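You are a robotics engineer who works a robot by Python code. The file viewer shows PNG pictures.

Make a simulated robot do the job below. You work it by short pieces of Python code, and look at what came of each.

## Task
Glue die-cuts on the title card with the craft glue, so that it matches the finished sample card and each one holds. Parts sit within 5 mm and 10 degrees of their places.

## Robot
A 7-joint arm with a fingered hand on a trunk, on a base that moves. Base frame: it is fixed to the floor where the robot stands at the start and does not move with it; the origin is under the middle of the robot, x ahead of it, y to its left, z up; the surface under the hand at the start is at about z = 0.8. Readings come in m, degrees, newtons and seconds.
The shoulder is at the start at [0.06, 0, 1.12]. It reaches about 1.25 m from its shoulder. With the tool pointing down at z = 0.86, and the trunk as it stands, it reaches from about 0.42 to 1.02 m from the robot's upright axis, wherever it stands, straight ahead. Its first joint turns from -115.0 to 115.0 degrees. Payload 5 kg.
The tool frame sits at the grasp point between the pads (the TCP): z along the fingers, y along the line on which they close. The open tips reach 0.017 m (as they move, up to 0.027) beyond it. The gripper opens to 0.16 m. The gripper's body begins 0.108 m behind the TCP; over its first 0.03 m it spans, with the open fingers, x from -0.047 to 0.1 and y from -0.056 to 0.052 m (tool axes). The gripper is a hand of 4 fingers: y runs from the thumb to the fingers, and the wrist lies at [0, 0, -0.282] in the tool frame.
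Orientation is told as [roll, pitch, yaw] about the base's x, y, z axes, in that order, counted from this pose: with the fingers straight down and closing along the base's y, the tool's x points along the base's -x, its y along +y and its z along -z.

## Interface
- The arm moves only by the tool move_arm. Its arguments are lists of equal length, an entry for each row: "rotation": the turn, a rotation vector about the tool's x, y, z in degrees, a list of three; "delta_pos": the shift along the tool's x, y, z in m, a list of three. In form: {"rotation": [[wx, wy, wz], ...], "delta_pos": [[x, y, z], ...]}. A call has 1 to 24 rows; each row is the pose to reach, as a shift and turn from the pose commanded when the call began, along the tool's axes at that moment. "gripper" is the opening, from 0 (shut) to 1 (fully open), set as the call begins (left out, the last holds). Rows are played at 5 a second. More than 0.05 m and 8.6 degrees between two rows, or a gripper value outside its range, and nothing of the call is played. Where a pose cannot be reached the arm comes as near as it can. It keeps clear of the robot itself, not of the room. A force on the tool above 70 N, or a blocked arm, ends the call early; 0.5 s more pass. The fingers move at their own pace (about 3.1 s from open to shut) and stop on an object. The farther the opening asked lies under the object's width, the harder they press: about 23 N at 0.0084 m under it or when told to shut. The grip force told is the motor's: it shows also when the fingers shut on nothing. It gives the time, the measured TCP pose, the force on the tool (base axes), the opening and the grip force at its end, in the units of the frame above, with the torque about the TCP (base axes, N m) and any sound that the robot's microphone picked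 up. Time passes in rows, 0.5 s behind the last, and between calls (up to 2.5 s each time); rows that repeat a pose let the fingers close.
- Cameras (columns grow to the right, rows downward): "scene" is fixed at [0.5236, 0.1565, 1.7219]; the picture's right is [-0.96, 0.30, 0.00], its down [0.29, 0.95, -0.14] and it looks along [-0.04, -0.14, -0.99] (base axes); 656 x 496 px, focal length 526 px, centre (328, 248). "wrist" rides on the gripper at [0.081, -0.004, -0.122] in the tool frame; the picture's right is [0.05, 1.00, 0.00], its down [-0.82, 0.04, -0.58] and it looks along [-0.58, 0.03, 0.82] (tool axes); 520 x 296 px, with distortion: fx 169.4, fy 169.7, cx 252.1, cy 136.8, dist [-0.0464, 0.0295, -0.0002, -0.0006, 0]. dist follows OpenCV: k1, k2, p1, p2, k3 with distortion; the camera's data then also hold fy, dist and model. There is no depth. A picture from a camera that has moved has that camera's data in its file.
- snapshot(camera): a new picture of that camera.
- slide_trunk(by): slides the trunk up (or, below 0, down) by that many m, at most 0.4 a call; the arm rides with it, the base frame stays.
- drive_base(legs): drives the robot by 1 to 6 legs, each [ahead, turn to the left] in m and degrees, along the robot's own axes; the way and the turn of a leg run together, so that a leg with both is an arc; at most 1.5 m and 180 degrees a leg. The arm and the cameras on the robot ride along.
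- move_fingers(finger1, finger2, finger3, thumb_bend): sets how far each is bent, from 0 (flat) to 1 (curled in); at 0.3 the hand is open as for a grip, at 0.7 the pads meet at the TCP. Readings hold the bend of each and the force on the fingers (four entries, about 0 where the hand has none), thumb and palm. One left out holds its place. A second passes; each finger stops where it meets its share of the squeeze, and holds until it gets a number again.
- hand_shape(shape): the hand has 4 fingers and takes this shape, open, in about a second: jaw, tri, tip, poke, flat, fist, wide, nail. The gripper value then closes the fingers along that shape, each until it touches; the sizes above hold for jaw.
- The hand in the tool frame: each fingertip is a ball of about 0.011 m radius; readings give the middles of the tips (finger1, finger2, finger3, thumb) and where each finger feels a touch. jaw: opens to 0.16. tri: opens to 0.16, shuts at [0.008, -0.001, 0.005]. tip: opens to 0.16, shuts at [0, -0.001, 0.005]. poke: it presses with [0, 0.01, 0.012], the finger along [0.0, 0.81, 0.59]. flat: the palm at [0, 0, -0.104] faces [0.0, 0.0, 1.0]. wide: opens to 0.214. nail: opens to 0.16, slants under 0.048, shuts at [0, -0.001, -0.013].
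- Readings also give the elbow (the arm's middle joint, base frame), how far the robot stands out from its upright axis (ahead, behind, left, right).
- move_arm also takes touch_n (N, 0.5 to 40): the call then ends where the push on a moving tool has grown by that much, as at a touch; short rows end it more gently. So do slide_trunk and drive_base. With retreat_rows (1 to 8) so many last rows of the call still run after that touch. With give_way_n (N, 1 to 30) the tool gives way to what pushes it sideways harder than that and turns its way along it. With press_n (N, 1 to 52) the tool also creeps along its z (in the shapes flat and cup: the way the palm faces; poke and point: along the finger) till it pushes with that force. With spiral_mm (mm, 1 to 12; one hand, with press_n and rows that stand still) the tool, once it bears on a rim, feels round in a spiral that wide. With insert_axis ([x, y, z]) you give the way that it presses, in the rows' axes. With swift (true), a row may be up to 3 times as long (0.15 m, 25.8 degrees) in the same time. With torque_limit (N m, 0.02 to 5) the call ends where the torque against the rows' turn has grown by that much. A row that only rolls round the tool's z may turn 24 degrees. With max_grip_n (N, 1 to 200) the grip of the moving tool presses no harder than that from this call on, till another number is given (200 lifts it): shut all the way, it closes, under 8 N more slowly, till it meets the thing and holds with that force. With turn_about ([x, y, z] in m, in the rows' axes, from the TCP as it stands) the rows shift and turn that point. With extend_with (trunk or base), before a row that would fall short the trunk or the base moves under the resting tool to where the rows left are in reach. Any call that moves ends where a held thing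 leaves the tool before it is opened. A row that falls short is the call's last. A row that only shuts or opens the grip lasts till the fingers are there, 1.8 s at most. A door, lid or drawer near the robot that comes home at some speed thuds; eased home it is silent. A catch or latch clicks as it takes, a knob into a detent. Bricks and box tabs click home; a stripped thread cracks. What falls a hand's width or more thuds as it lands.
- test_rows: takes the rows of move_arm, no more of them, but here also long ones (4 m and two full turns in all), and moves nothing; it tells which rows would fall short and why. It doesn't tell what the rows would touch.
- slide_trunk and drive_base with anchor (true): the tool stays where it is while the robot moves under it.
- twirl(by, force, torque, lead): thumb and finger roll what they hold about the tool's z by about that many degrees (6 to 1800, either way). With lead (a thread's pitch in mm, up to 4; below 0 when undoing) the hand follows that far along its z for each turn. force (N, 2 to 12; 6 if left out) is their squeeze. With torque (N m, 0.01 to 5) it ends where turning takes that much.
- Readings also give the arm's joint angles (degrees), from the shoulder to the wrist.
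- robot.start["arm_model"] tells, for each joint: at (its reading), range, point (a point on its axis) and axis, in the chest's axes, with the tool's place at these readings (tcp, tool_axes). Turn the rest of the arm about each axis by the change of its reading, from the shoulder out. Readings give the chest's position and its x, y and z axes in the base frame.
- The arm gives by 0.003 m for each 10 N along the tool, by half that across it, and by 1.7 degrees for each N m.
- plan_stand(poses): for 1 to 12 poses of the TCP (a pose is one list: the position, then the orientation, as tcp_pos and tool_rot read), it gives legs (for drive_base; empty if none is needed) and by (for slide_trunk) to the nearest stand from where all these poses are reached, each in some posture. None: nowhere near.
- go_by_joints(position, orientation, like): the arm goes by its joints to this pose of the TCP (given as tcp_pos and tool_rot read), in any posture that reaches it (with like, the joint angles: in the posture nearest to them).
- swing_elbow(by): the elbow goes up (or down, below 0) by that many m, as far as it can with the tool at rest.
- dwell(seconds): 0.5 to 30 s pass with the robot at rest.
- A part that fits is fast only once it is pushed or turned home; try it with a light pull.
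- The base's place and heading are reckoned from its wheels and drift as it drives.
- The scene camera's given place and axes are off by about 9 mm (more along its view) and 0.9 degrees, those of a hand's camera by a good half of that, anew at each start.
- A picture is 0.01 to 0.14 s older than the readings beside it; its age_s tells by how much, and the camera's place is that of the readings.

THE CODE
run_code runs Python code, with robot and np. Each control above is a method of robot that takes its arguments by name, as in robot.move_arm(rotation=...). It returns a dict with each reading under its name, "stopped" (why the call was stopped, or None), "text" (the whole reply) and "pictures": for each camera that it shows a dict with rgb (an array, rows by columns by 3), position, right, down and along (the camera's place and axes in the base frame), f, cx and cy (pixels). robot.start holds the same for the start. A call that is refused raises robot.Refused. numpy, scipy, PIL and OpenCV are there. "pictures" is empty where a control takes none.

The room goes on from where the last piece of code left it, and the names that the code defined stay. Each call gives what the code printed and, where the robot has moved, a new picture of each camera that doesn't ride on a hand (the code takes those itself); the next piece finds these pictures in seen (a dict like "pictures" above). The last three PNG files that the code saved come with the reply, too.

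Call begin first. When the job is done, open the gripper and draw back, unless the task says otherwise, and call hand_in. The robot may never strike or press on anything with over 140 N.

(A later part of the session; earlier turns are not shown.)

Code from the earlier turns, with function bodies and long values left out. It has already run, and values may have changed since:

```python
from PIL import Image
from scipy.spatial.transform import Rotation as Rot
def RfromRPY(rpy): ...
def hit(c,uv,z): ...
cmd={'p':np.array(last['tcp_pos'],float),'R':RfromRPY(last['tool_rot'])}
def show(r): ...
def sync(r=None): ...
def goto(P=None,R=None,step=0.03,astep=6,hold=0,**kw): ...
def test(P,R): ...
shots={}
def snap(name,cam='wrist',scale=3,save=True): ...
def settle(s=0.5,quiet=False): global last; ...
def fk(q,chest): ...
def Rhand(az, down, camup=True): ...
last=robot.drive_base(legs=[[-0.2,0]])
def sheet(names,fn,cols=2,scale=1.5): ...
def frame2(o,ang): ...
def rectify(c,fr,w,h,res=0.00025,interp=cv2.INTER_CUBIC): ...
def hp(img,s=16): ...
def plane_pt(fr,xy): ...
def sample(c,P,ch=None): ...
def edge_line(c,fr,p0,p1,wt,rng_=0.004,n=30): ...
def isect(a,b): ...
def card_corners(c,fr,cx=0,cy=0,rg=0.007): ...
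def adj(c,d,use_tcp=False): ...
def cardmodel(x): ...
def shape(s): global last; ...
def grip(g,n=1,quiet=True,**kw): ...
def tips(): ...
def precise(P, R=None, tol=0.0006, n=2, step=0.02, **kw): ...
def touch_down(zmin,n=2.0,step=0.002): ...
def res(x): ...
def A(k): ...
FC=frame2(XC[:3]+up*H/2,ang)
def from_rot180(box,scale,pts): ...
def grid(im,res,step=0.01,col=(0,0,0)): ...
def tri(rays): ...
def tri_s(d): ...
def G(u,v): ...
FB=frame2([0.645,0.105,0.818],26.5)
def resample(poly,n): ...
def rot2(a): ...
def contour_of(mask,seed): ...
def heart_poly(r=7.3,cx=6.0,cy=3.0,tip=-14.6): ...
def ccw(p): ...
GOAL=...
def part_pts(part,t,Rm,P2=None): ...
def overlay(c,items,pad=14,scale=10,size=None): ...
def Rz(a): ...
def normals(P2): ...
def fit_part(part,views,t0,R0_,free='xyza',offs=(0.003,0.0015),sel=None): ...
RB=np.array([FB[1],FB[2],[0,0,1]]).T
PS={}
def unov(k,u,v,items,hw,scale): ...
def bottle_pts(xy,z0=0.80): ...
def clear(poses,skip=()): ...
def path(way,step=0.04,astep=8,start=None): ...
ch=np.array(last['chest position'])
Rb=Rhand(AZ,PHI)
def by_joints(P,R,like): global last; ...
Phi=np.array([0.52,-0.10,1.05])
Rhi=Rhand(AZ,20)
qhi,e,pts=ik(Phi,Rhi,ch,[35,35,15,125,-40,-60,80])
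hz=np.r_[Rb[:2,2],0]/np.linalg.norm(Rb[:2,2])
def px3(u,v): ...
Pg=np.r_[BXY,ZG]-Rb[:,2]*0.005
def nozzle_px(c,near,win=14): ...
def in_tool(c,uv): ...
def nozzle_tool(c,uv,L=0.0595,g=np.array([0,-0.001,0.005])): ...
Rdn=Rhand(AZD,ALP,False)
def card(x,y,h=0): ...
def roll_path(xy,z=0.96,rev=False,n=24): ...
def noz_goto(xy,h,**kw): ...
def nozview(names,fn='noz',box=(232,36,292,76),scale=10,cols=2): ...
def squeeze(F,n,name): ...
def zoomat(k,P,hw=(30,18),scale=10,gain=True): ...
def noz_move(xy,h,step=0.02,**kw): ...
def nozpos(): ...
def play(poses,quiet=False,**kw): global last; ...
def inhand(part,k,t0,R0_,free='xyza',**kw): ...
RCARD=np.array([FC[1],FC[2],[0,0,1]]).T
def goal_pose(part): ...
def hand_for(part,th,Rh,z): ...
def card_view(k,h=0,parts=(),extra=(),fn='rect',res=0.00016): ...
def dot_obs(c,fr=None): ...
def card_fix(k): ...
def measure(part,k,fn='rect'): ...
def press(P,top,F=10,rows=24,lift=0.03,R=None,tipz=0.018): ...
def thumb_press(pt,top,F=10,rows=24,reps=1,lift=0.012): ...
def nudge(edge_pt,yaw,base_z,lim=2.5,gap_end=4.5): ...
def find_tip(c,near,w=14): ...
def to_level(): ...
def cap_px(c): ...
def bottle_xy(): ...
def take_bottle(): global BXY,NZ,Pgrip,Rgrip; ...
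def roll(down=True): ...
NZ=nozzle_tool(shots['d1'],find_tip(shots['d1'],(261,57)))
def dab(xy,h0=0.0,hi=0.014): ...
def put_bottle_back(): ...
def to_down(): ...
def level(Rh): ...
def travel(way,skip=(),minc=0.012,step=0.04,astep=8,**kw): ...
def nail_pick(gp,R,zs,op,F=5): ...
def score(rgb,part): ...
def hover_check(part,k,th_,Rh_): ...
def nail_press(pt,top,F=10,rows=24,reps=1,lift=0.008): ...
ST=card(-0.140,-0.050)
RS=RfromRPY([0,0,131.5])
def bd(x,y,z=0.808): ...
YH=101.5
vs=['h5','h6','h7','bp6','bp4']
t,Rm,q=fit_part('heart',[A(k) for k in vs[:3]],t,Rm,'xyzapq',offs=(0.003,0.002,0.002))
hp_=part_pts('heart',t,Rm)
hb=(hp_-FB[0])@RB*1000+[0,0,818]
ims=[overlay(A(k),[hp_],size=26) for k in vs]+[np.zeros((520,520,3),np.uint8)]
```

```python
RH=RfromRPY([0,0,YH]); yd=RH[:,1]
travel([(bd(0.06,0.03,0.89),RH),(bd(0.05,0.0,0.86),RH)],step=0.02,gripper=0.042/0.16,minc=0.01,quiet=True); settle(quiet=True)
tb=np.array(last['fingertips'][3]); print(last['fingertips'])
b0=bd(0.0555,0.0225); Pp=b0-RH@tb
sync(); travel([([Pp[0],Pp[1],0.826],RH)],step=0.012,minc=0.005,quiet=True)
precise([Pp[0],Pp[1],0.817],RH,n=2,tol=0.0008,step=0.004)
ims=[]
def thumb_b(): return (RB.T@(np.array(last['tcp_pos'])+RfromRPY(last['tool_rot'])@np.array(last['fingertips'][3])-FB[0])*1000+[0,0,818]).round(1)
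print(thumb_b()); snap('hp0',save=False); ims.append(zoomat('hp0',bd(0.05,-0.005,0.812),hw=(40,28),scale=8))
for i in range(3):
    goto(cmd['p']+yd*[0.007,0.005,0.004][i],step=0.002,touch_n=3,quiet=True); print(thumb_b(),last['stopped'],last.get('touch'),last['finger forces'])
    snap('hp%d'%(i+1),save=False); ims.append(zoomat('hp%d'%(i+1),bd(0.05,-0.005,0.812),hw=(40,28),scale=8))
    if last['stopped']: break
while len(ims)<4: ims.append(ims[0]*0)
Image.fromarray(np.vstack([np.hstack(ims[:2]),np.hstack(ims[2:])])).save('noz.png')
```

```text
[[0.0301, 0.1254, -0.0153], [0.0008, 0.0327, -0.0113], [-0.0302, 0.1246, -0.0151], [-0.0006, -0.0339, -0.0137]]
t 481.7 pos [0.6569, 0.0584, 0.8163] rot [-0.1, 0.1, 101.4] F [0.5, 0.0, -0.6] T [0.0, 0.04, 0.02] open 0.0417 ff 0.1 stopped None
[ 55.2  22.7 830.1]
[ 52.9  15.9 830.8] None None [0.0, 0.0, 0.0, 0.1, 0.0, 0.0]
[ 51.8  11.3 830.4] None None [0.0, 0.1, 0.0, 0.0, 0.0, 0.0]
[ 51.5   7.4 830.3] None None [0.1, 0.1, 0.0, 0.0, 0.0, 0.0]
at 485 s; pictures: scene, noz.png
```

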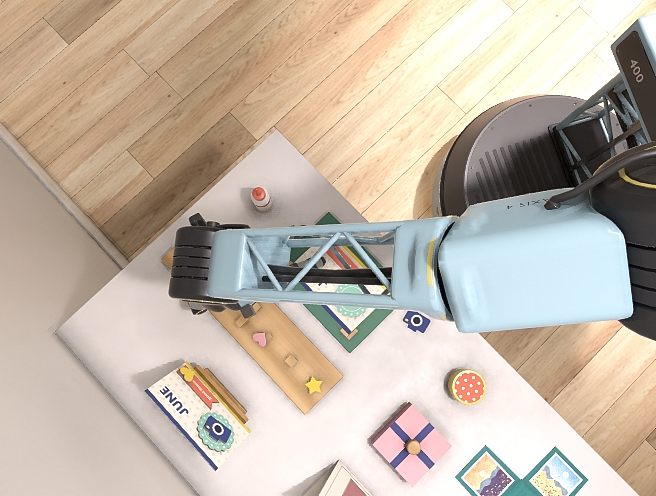

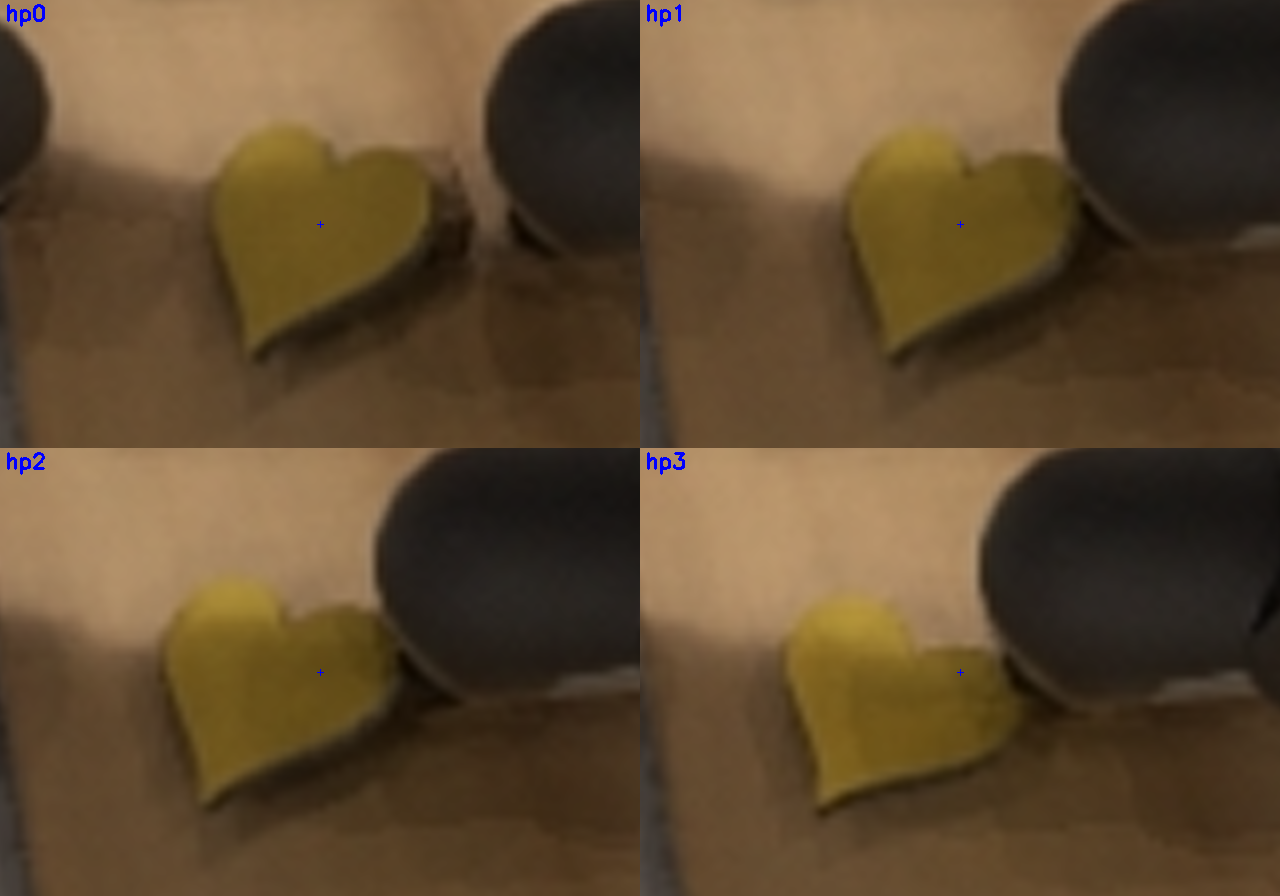

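```python
goto(cmd['p']+[0,0,0.03],step=0.01,quiet=True); 
travel([(bd(0.05,-0.01,0.85),RH)],gripper=0.07/0.16,quiet=True); settle(); snap('h8',save=False)
travel([(bd(0.030,-0.01,0.86),[0,20,YH])],step=0.02,minc=0.01,quiet=True); settle(); snap('h9',save=False)
vs=['h8','h9']
t,Rm,q=fit_part('heart',[A(k) for k in vs],bd(0.05,-0.012,0.811),RB@Rz(48),'xya',offs=(0.004,0.002,0.002))
PS['heart']=(t,Rm); print(RB.T@(t-FB[0]),np.degrees(Rot.from_matrix(RB.T@Rm).as_rotvec()),q)
hp_=part_pts('heart',t,Rm); hb=(hp_-FB[0])@RB*1000; print(hb.min(0),hb.max(0))
Image.fromarray(np.hstack([overlay(A(k),[hp_],size=26) for k in vs])).save('hov.png')
Image.fromarray(np.hstack([grid(rectify(A('h9'),frame2(bd(0.047,0,z),26.5),0.14,0.10,res=0.0002)[0],0.0002,0.01) for z in [0.811,0.815]])).save('rect.png')
```

```text
t 487.2 pos [0.6582, 0.0565, 0.8487] rot [-0.1, 0.1, 101.4] F [-0.8, 0.4, -0.2] T [-0.01, 0.01, -0.02] open 0.0704 ff 0.0 stopped None
t 488.9 pos [0.65, 0.0746, 0.8593] rot [-0.1, 19.7, 101.6] F [0.0, 1.3, 0.7] T [-0.01, -0.03, -0.01] open 0.0704 ff 0.0 stopped None
[ 0.0507 -0.0131 -0.007 ] [ 0.      0.     48.9658] 0.49060396918913474
[ 37.2306 -22.9747  -7.    ] [61.6271  0.654  -7.    ]
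at 489 s; pictures: scene, hov.png, rect.png
```

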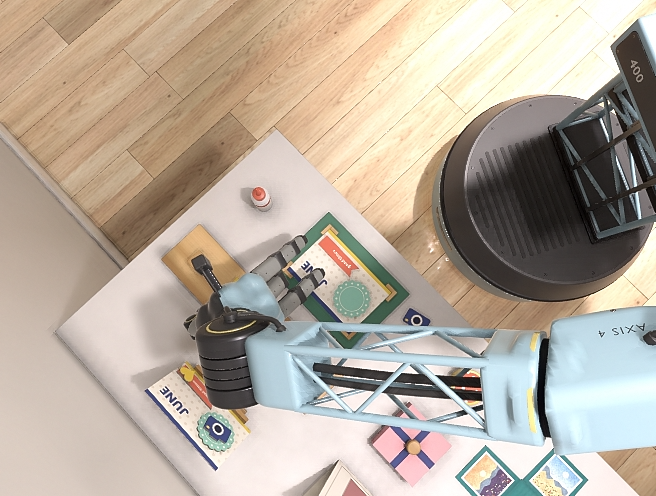

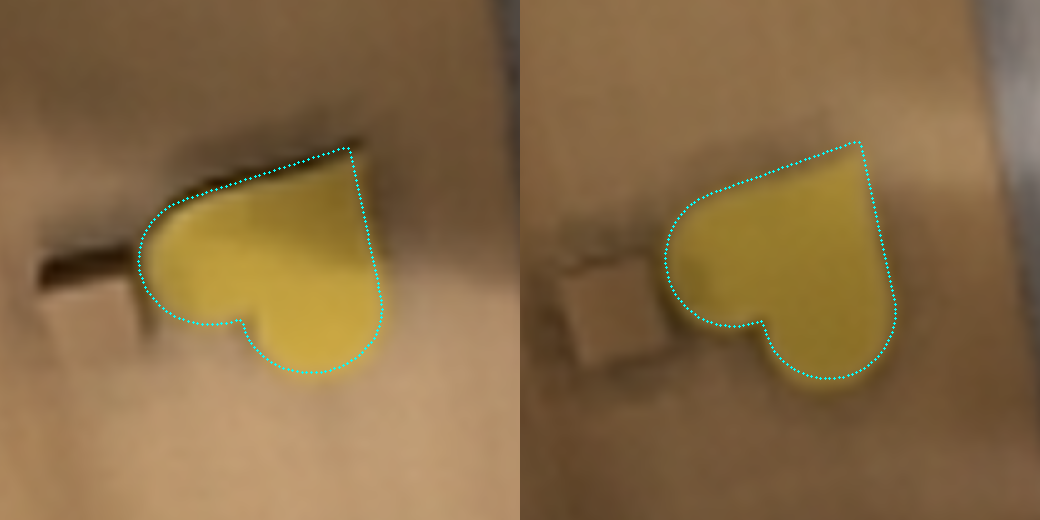

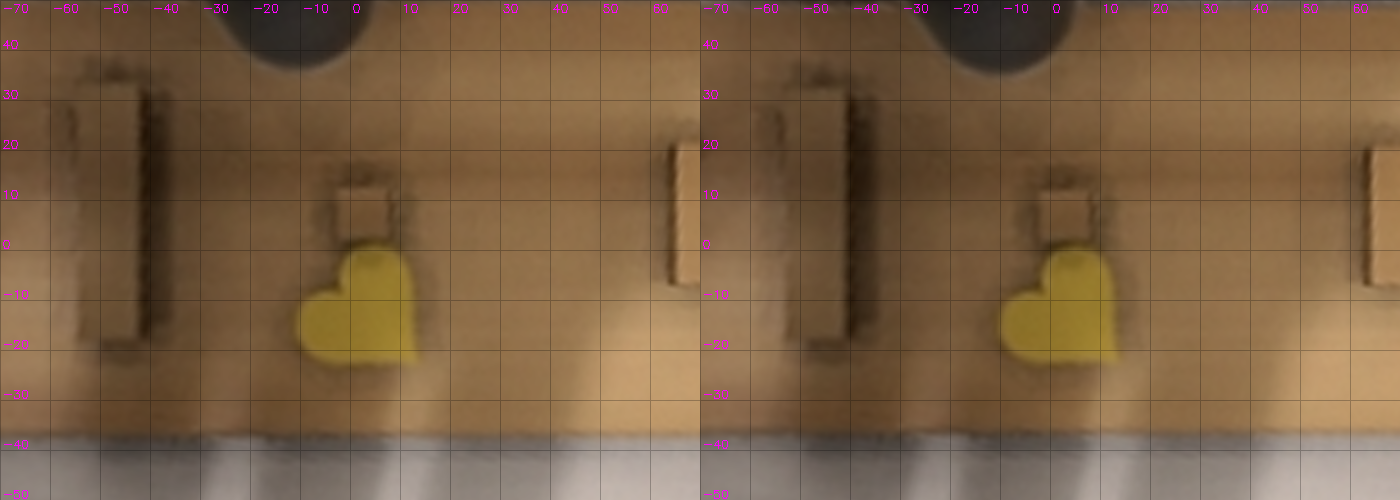

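```python
GA=-31.0   # closing axis in the heart's own axes (deg): from the left lobe to the right straight edge
def heart_grip(t,Rm,ga=GA):
    d=np.array([np.cos(np.radians(ga)),np.sin(np.radians(ga))]); lc=np.array([-0.006,0.003])
    far=(np.array([0,-0.0146])-lc)@np.array([np.cos(np.radians(-42.5)),np.sin(np.radians(-42.5))])/np.cos(np.radians(ga+42.5))
    mid=lc+d*(far-0.0073)/2
    yd=Rm@np.r_[d,0]; yaw=np.degrees(np.arctan2(yd[1],yd[0]))-90
    R=RfromRPY([0,0,yaw]); P=t+Rm@np.r_[mid,0]+R[:,1]*0.0015
    return P,R,yaw,far+0.0073
Pg_,Rg_,yw,wd=heart_grip(*PS['heart']); print(Pg_,yw,wd)
sync()
travel([([Pg_[0],Pg_[1],0.94],[0,0,YH]),([Pg_[0],Pg_[1],0.94],[0,0,165]),([Pg_[0],Pg_[1],0.94],Rg_),([Pg_[0],Pg_[1],0.835],Rg_)],gripper=0.027/0.16,step=0.03,minc=0.008); settle()
print(last['joint angles'])
c=snap('hq0')
t,Rm,q=fit_part('heart',[A('hq0')],*PS['heart'],'xya',offs=(0.003,0.002)); print(RB.T@(t-FB[0]),np.degrees(Rot.from_matrix(RB.T@Rm).as_rotvec()),q)
Image.fromarray(overlay(A('hq0'),[part_pts('heart',t,Rm)],size=40,scale=10)).save('ov.png')
```

```text
[0.6551 0.0538 0.811 ] -135.5342340962323 0.023948270625250637
t 494.0 pos [0.6562, 0.0529, 0.835] rot [0.1, -0.1, -135.6] F [-0.4, 0.3, 0.1] T [0.01, -0.01, -0.02] open 0.028 ff 0.0 stopped None
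t 494.5 pos [0.6563, 0.0529, 0.8348] rot [0.2, -0.1, -135.6] F [1.0, 1.0, -0.6] T [0.07, 0.03, -0.01] open 0.028 ff 0.2 stopped None
[-12.1, 52.4, -13.0, 80.5, 13.5, 48.6, 40.7]
[ 0.0498 -0.0117 -0.007 ] [ 0.      0.     45.3284] 0.5614754613782634
at 494 s; pictures: scene, hq0.png, ov.png
```

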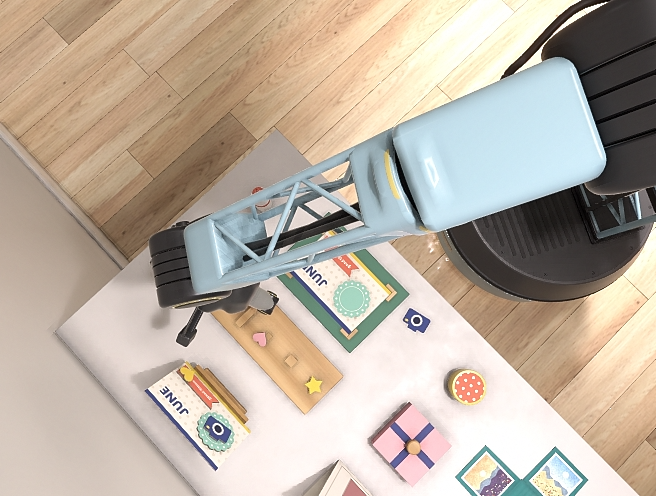

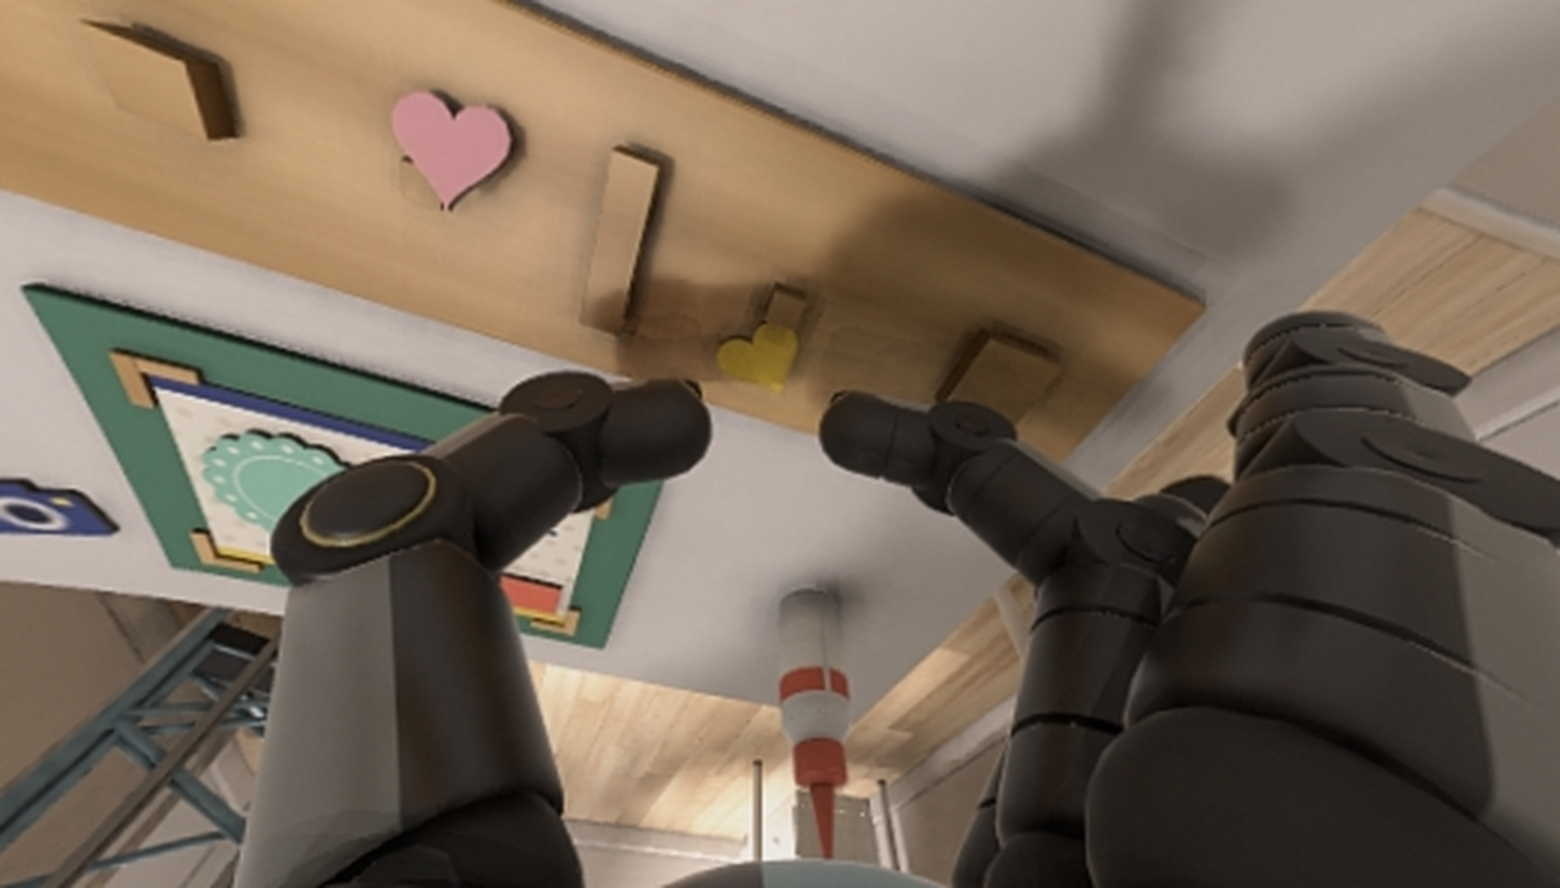

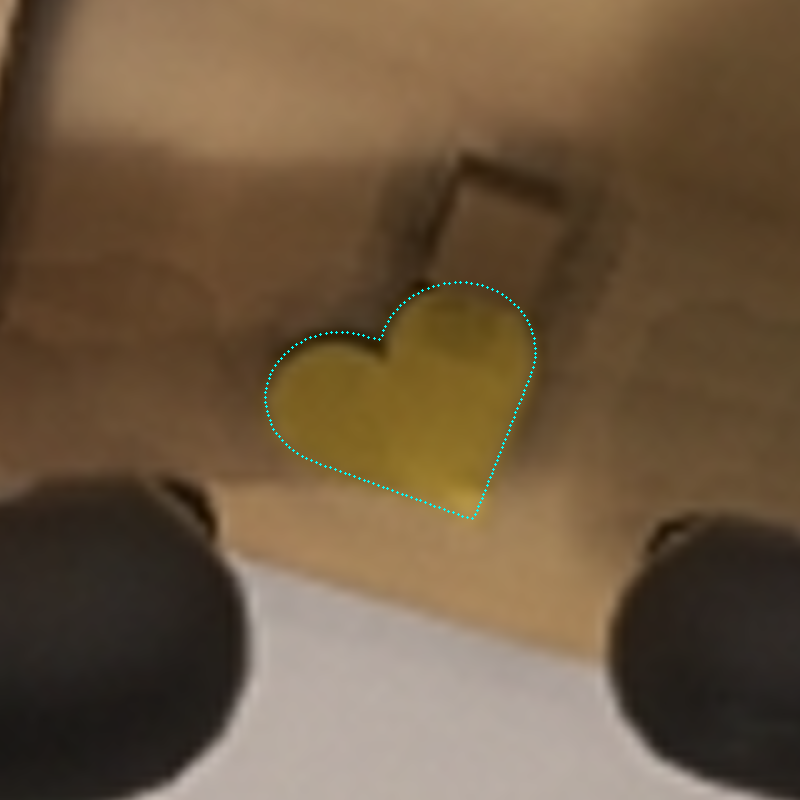

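```python
t=bd(0.0502,-0.0124,0.811); Rm=RB@Rz(47)
Pg_,Rg_,yw,wd=heart_grip(t,Rm,-30); print(Pg_,yw,wd)
def nail_pick(gp,R,zs,op,F=5,lift=0.016):
    sync(); goto([gp[0],gp[1],zs+0.012],R,gripper=op/0.16,hold=1,quiet=True,step=0.012)
    sync(); goto([gp[0],gp[1],zs+0.004],R,quiet=True)
    e=np.array(last['tcp_pos'])[:2]-gp[:2]
    if np.abs(e).max()>0.0012: sync(); goto([gp[0],gp[1],zs+0.004],R,quiet=True)
    play([(cmd['p'].copy(),R)]*5,press_n=3); print(last.get('touch'),last['finger forces'])
    snap('np0',save=False)
    if last['tcp_pos'][2]>zs+0.0025: raise RuntimeError('standing too high')
    grip(0.0,6,quiet=False,max_grip_n=F,press_n=3); print(last['fingertips'],last.get('touch'),last['finger forces'])
    snap('np1',save=False)
    goto(cmd['p']+[0,0,lift],step=0.008); print(last['fingertips'],last.get('touch'),last['finger forces'])
nail_pick(Pg_,Rg_,0.808,0.025,lift=0.006)
c=snap('hq1',save=False)
th_,Rh_,q=inhand('heart','hq1',Rg_.T@(t-Pg_)*[1,1,0]+[0,0,-0.0032],level(Rg_.T@Rm),'xya',offs=(0.003,0.002)); print(th_,Rh_,q)
Image.fromarray(np.hstack([zoomat(k,shots[k]['tcp'],hw=(34,28),scale=8) for k in ['np0','np1','hq1']])).save('noz.png')
```

```text
[0.6557 0.0546 0.811 ] -136.5 0.024010148926064654
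t 497.5 pos [0.6553, 0.0537, 0.8067] rot [-0.2, 0.4, -136.4] F [-1.5, -0.8, 3.0] T [0.05, 0.05, 0.07] open 0.0253 ff 0.0 stopped None
[None, [-0.0026, 0.0206, -0.001], None, [0.0081, -0.0433, -0.0091]] [0.0, 0.5, 0.0, 0.0, 2.1, 0.0]
t 499.2 pos [0.6571, 0.0523, 0.8083] rot [1.0, 0.4, -136.5] F [0.5, -2.8, 6.7] T [-0.53, -0.5, -0.01] open 0.0169 ff 5.6 stopped None
[[0.0302, 0.1145, -0.006], [0.0, 0.0181, -0.0127], [-0.0302, 0.1145, -0.0075], [-0.0001, -0.0222, -0.0136]] [[0.0308, 0.1157, 0.0023], [0.0033, 0.0111, -0.0032], [-0.0306, 0.1149, 0.0018], [-0.0006, -0.0135, -0.0015]] [3.0, 3.7, 3.4, 0.0, 3.8, 0.0]
t 499.9 pos [0.6559, 0.0538, 0.8132] rot [0.6, 0.3, -136.5] F [1.1, -2.1, 3.4] T [-0.37, -0.28, 0.0] open 0.0168 ff 5.0 stopped None
[[0.0306, 0.109, -0.0029], [0.0, 0.0181, -0.0127], [-0.0303, 0.1076, -0.0032], [-0.0001, -0.0222, -0.0136]] [[0.0303, 0.1086, 0.0056], [0.0039, 0.0111, -0.0023], [-0.03, 0.1077, 0.0063], [-0.0007, -0.0129, -0.002]] [1.3, 3.6, 2.8, 0.0, 3.7, 0.1]
[-0.0001  0.0011 -0.0032] [[ 0.5616  0.8274  0.    ]
 [ 0.8274 -0.5616 -0.    ]
 [ 0.     -0.     -1.    ]] 0.44959135747606843
at 500 s; pictures: scene, ov.png, noz.png
```

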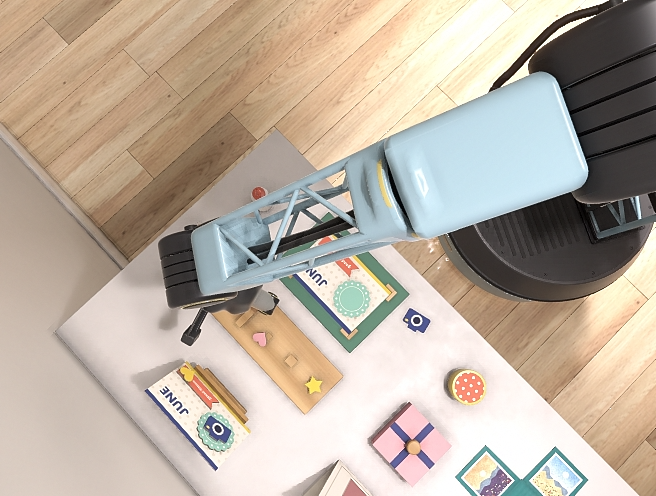

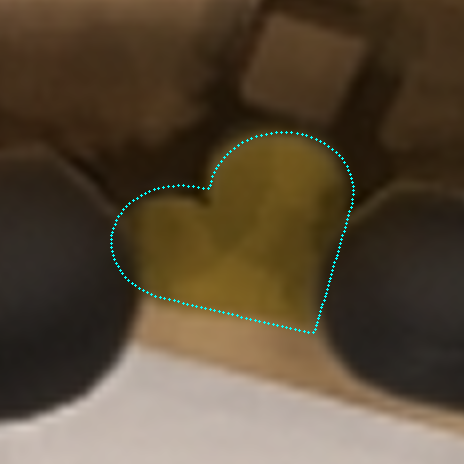

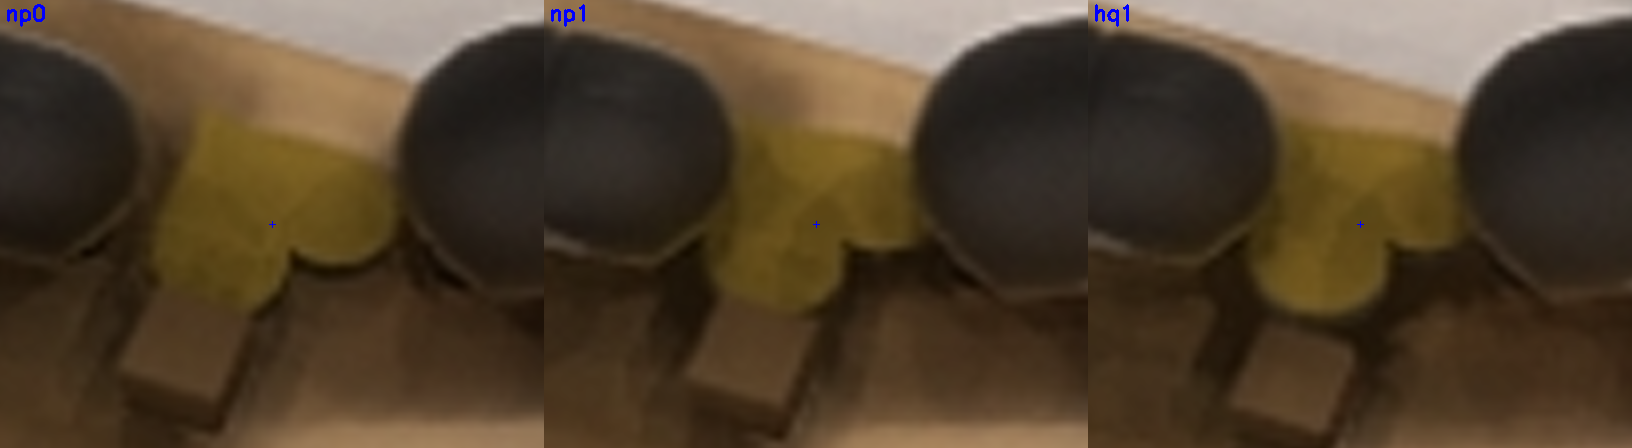

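```python
last=robot.move_fingers(finger1=0.0,finger3=0.0); show(last); print(last['fingertips'],last.get('touch'),last['finger forces'],last['shape'])
settle(1.0); print(last['fingertips'],last.get('touch'),last['finger forces'])
snap('hq2',save=False)
Image.fromarray(np.hstack([zoomat(k,shots[k]['tcp'],hw=(34,28),scale=8) for k in ['hq1','hq2']])).save('noz.png')
```

```text
t 500.9 pos [0.6541, 0.0536, 0.8112] rot [-0.1, 0.2, -136.5] F [-0.1, 0.4, -0.5] T [-0.02, 0.0, -0.01] open 0.1272 ff 4.2 stopped None
[[0.0295, 0.1163, -0.008], [0.0, 0.0181, -0.0127], [-0.0293, 0.116, -0.0077], [-0.0001, -0.0222, -0.0136]] [None, [0.0035, 0.0109, -0.0033], None, [-0.0005, -0.0132, -0.0022]] [0.1, 3.7, 0.0, 0.0, 3.6, 0.0] fingers
t 501.9 pos [0.6542, 0.0536, 0.8113] rot [-0.2, 0.2, -136.5] F [-0.5, -0.3, 0.1] T [-0.02, 0.05, 0.01] open 0.1272 ff 3.9 stopped None
[[0.0298, 0.1166, -0.0091], [0.0, 0.0181, -0.0127], [-0.0299, 0.1161, -0.0085], [-0.0001, -0.0222, -0.0136]] [None, [0.0046, 0.0109, -0.0026], None, [-0.0007, -0.0136, -0.0012]] [0.0, 3.7, 0.0, 0.0, 3.7, 0.0]
at 502 s; pictures: scene, noz.png
```

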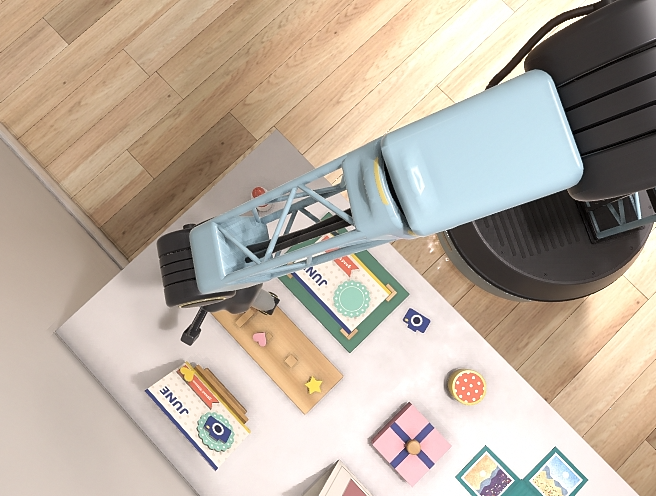

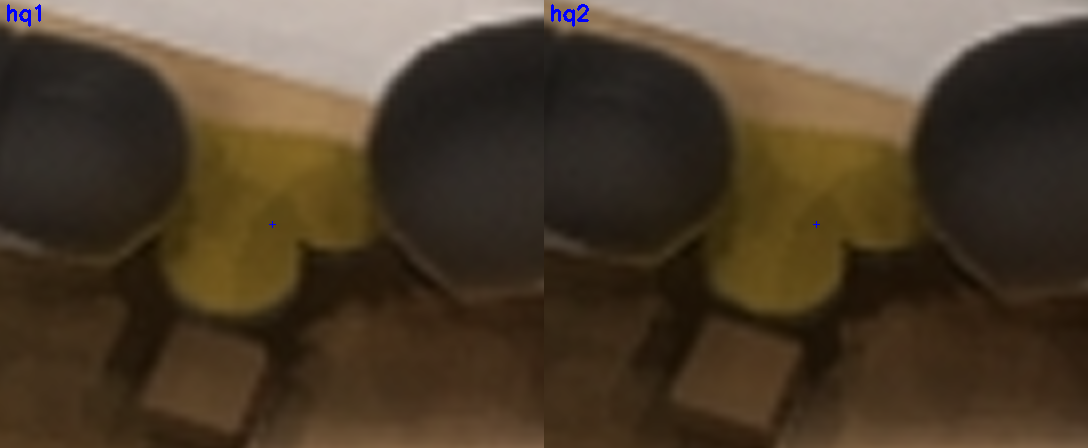

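```python
sync(); goto(cmd['p']+[0,0,0.006],quiet=True)
goto(cmd['p']+FB[1]*0.008-FB[2]*0.003,step=0.004,quiet=True)
play([(cmd['p'].copy(),cmd['R'])]*6,press_n=4); print(last.get('touch'),last['finger forces'])
grip(0.026/0.16,4,quiet=False,press_n=2); print(last['shape'],last['fingertips'],last.get('touch'),last['finger forces'])
goto(cmd['p']+[0,0,0.028],step=0.008); print(last['shape'],last['fingertips'])
c=snap('hq3')
t,Rm,q=fit_part('heart',[A('hq3')],bd(0.058,-0.015,0.811),RB@Rz(50),'xya',offs=(0.004,0.003,0.002)); print(RB.T@(t-FB[0]),np.degrees(Rot.from_matrix(RB.T@Rm).as_rotvec()),q)
PS['heart']=(t,Rm)
Image.fromarray(overlay(A('hq3'),[part_pts('heart',t,Rm)],size=40,scale=10)).save('ov.png')
```

```text
t 505.2 pos [0.6561, 0.0466, 0.808] rot [0.0, 0.3, -136.5] F [0.5, -0.2, 0.5] T [-0.09, -0.07, -0.04] open 0.1279 ff 4.5 stopped None
[[0.03, 0.1168, 0.0009], [0.0039, 0.0105, -0.0036], [-0.0301, 0.1138, -0.0006], [-0.0012, -0.0134, -0.0021]] [0.6, 3.7, 0.3, 0.1, 3.7, 0.0]
t 507.3 pos [0.6554, 0.0473, 0.8072] rot [0.1, 0.2, -136.5] F [0.3, -0.2, 1.2] T [-0.13, -0.15, -0.04] open 0.0256 ff 0.0 stopped None
nail [[0.03, 0.1174, -0.0098], [0.0003, 0.0226, -0.0119], [-0.0298, 0.1173, -0.0095], [-0.0002, -0.0277, -0.0145]] [[0.0295, 0.1173, 0.0001], None, [-0.0288, 0.1143, 0.0008], None] [0.7, 0.0, 0.9, 0.0, 0.1, 0.0]
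t 508.6 pos [0.6573, 0.0472, 0.8351] rot [-0.1, 0.3, -136.5] F [-0.1, -0.8, 0.0] T [-0.02, -0.01, 0.0] open 0.0262 ff 0.0 stopped None
nail [[0.0297, 0.1227, -0.0129], [0.0003, 0.0226, -0.0119], [-0.0293, 0.1238, -0.0143], [0.0, -0.026, -0.0147]]
[ 0.057  -0.0127 -0.007 ] [ 0.      0.     57.5479] 0.5638946146240462
at 509 s; pictures: scene, hq3.png, ov.png
```

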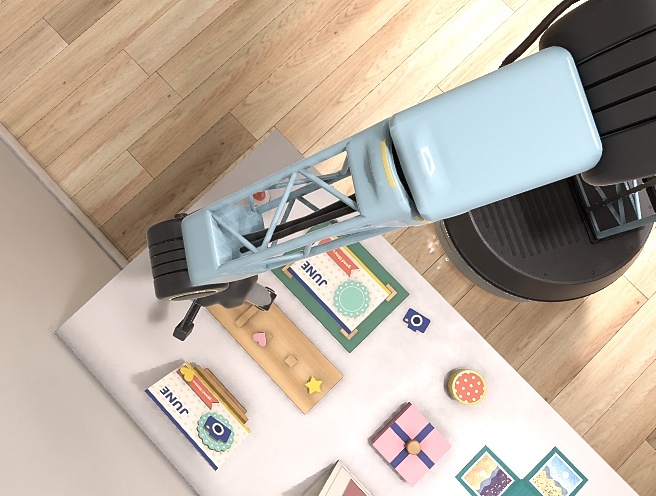

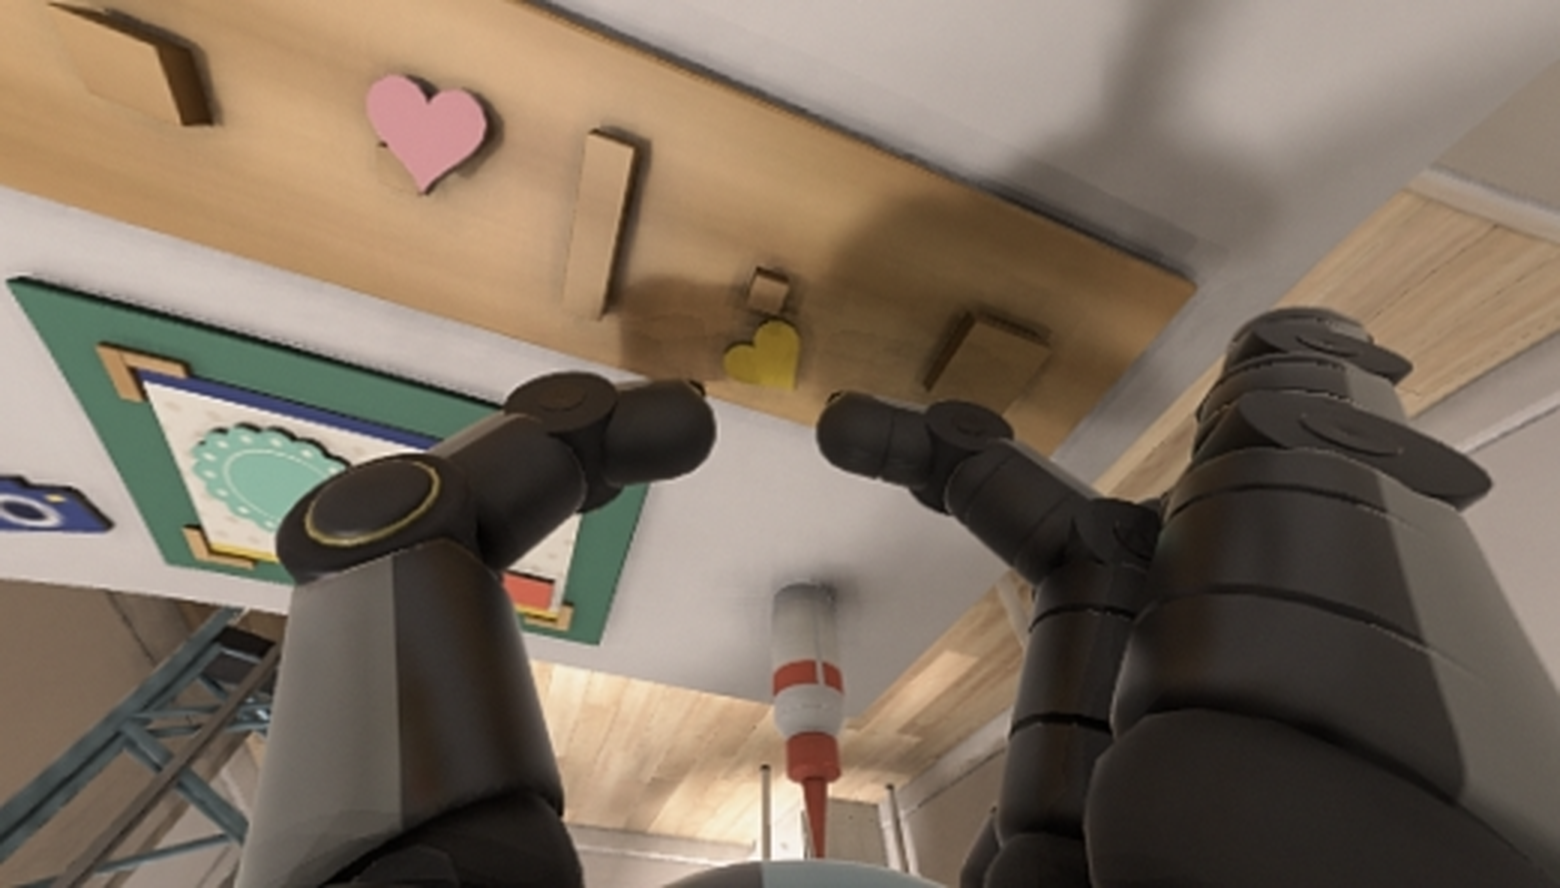

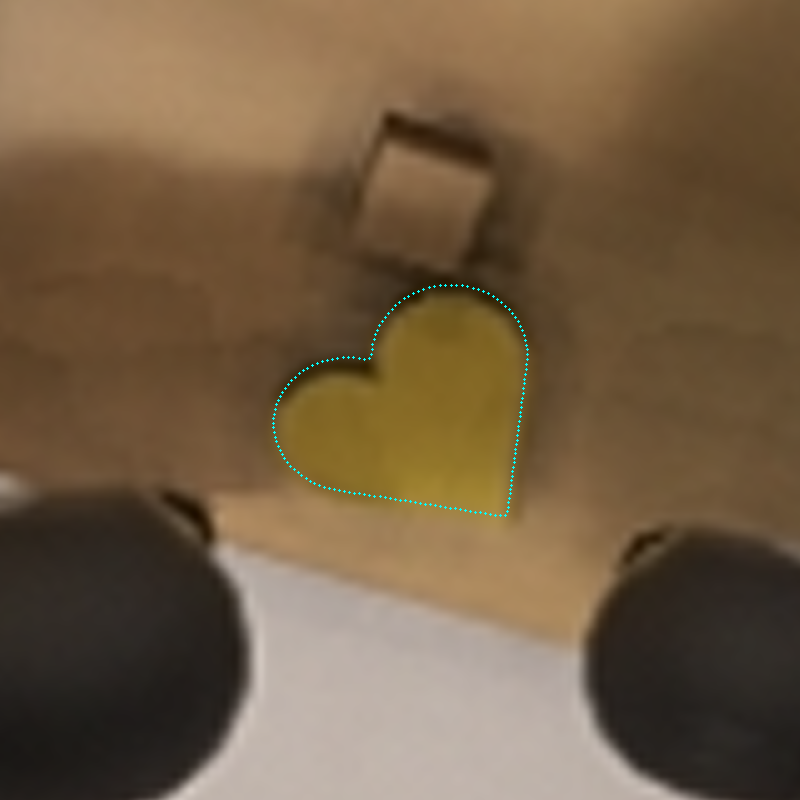

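```python
def to_level():
    sync()
    R_=cmd['R']
    travel([([cmd['p'][0],cmd['p'][1],0.97],None),([0.56,0.0,1.10],None)],gripper=0.06/0.16,quiet=True,minc=0.005)
    shape('jaw'); grip(0.06/0.16,1)
    qs=[np.array(last['joint angles'])*(1-s_)+qhi*s_ for s_ in np.linspace(0,1,12)]
    cl=clear([fk(q,ch)[:2] for q in qs]); print(cl); assert min(cl.values())>0.03
    by_joints(Phi,Rhi,qhi)
    grip(0.06/0.16,1)
    goto(Pg-hz*0.07+[0,0,0.09],Rb,step=0.03,quiet=True); sync()
    goto(Pg-hz*0.045+[0,0,0.008],Rb,step=0.02,hold=2); print(last['joint angles'],last['opening'])
to_level(); take_bottle(); roll(True)
CM=np.array(GOAL['camera'][:2])
travel([(card(*CM,0.06)-Rdn@NZ,Rdn),(card(*CM,0.022)-Rdn@NZ,Rdn)],skip=('bottle',),step=0.025); print(last['joint angles'],nozpos())
c=snap('d2'); NZ=nozzle_tool(c,find_tip(c,(259,59))); print(NZ)
sync(); im=dab(CM,0.003,hi=0.016)
snap('f9',save=False)
Image.fromarray(np.hstack([im,zoomat('f9',card(*CM,0.003),hw=(40,22),scale=8)])).save('noz.png')
card_view('f9',0.0035,['camera','doily']);
```

```text
{'bottle': np.float64(0.064), 'sample': np.float64(0.285), 'gift': np.float64(0.34), 'round': np.float64(0.36)}
t 519.8 pos [0.5213, -0.0997, 1.05] rot [0.1, 69.9, -159.7] F [0.5, -0.1, 0.0] T [0.01, 0.0, 0.05] open 0.0604 ff 0.0 stopped None
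[49.6, 26.0, 27.8, 135.2, -52.0, -46.9, 99.6] [0.046, -0.1799, 1.5478]
t 523.2 pos [0.5234, -0.0922, 0.8504] rot [1.6, 83.9, -158.1] F [-0.5, 1.3, 0.3] T [0.0, 0.04, 0.0] open 0.0604 ff 0.0 stopped None
[46.1, 61.9, 20.9, 128.4, -51.4, -74.1, 71.8] 0.0604
scene [ 0.5725 -0.0711] wrist [ 0.5726 -0.0714  0.9047]
t 525.3 pos [0.5686, -0.0738, 0.848] rot [-3.0, 84.1, -163.3] F [-0.2, -0.4, 0.4] T [-0.02, 0.02, -0.03] open 0.0604 ff 0.0 stopped None
0.0238 [0.9, 1.9, 1.2, 0.0, 4.2, 0.0] [[0.0293, 0.0105, 0.0028], [-0.0007, 0.0143, 0.0064], [-0.0301, 0.0143, 0.0057], [0.0002, -0.0151, 0.006]]
nozzle [259.556   62.0625] [ 0.0577  0.     -0.0012]
[25.9, 32.9, 31.1, 132.6, -0.2, -42.4, 71.9]
every row is in reach
534.7 [-19.7, 30.3, -21.1, 132.4, -17.7, -45.5, -71.9] [0.9, 2.1, 0.8, 0.1, 3.8, 0.1]
t 536.6 pos [0.4993, 0.1386, 0.8791] rot [0.7, -61.7, 9.0] F [0.4, 0.7, -0.5] T [0.01, -0.01, 0.03] open 0.0236 ff 4.3 stopped None
[-30.3, 41.6, -17.4, 139.9, 1.0, -61.1, -76.6] [-0.0393  0.0017  0.023 ]
[ 0.0571 -0.     -0.0012]
dab 538.3 [-36.7   3.7   5.3] [1.0, 0.0, -1.0]
at 539 s; pictures: scene, d2.png, noz.png, rect.png
```

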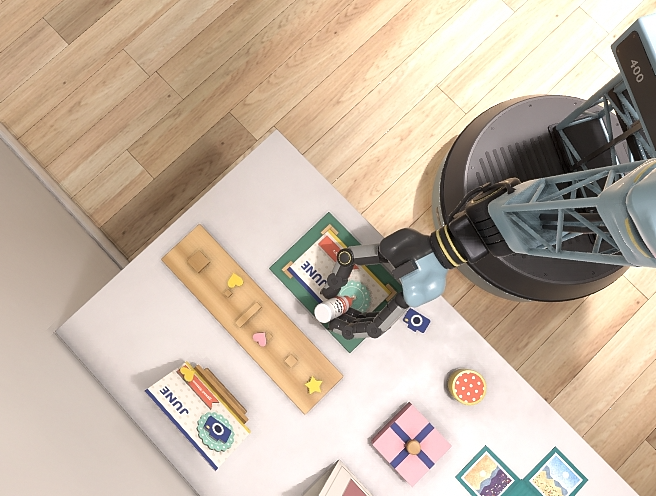

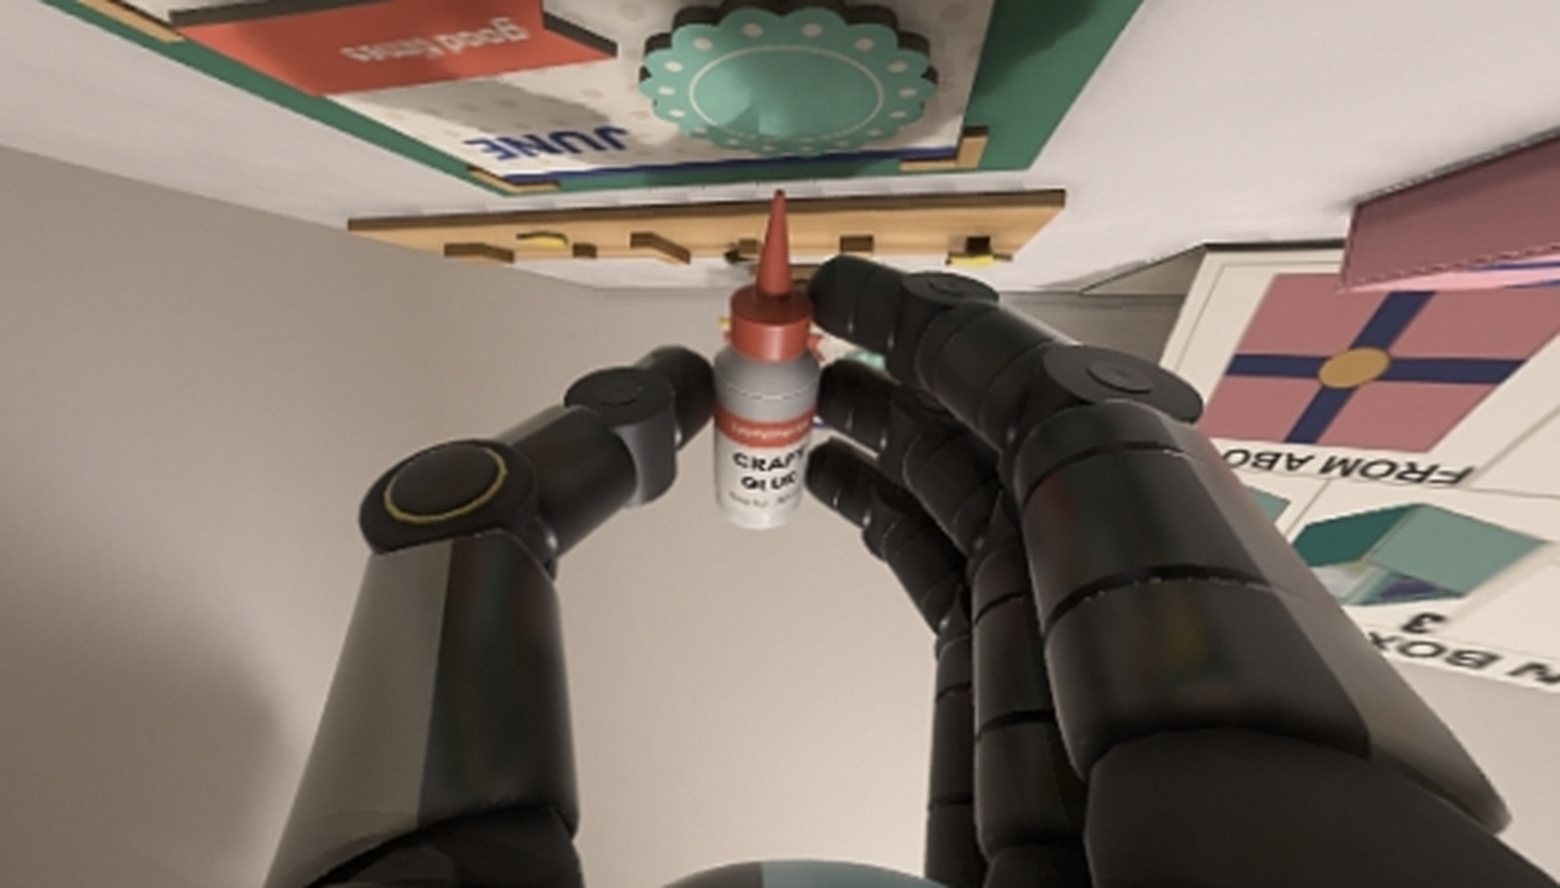

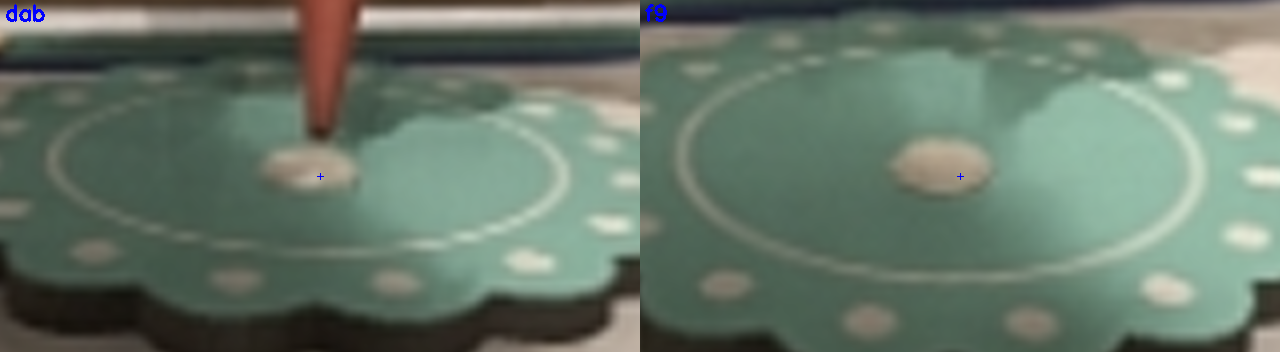

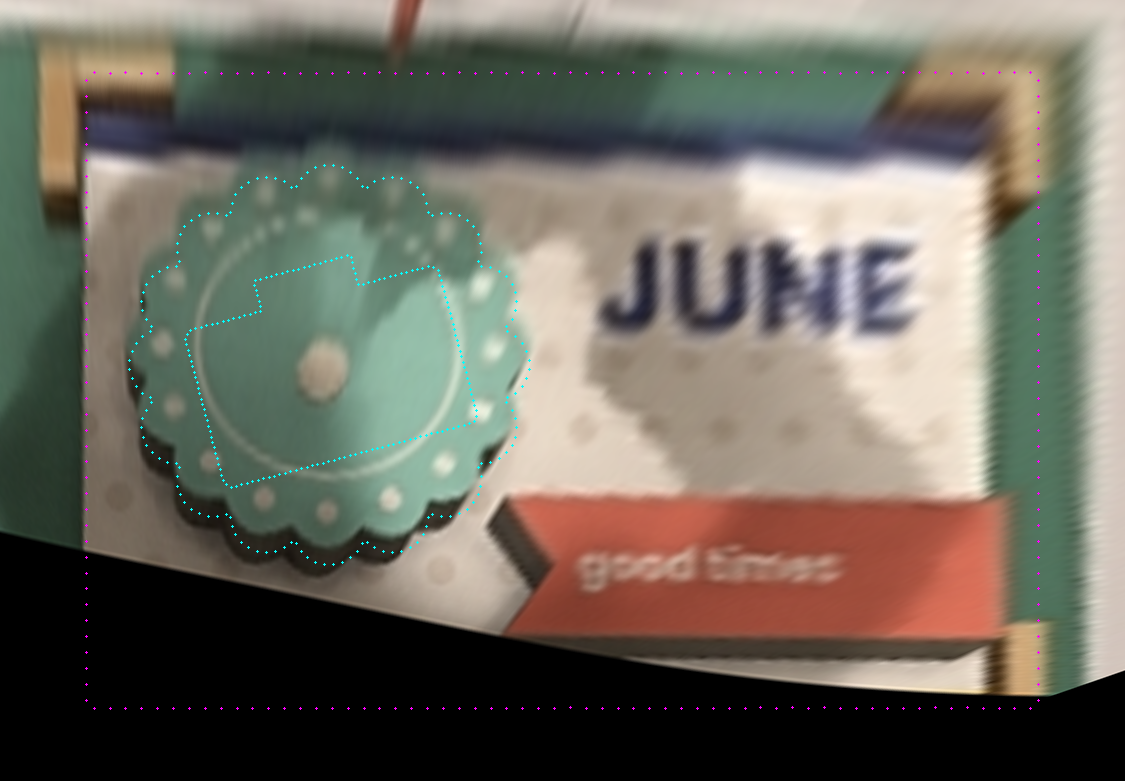

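```python
o_,d_=in_tool(shots['d2'],find_tip(shots['d2'],(259,59))); NZ=NZ-d_*0.0035; print(NZ)
ims=[dab(CM+rot2(15)@np.array([sx_*0.012,0.0005]),0.003,hi=0.016) for sx_ in (-1,1)]
snap('f9',save=False)
Image.fromarray(np.hstack(ims)).save('noz.png')
card_view('f9',0.0035,['camera','doily']);
```

```text
[ 0.0578 -0.0002 -0.0046]
dab 540.8 [-46.8   0.1   5.1] [-1.4, -0.5, -0.8]
dab 543.3 [-25.    6.1   4.7] [0.4, 0.4, -0.9]
at 544 s; pictures: scene, noz.png, rect.png
```

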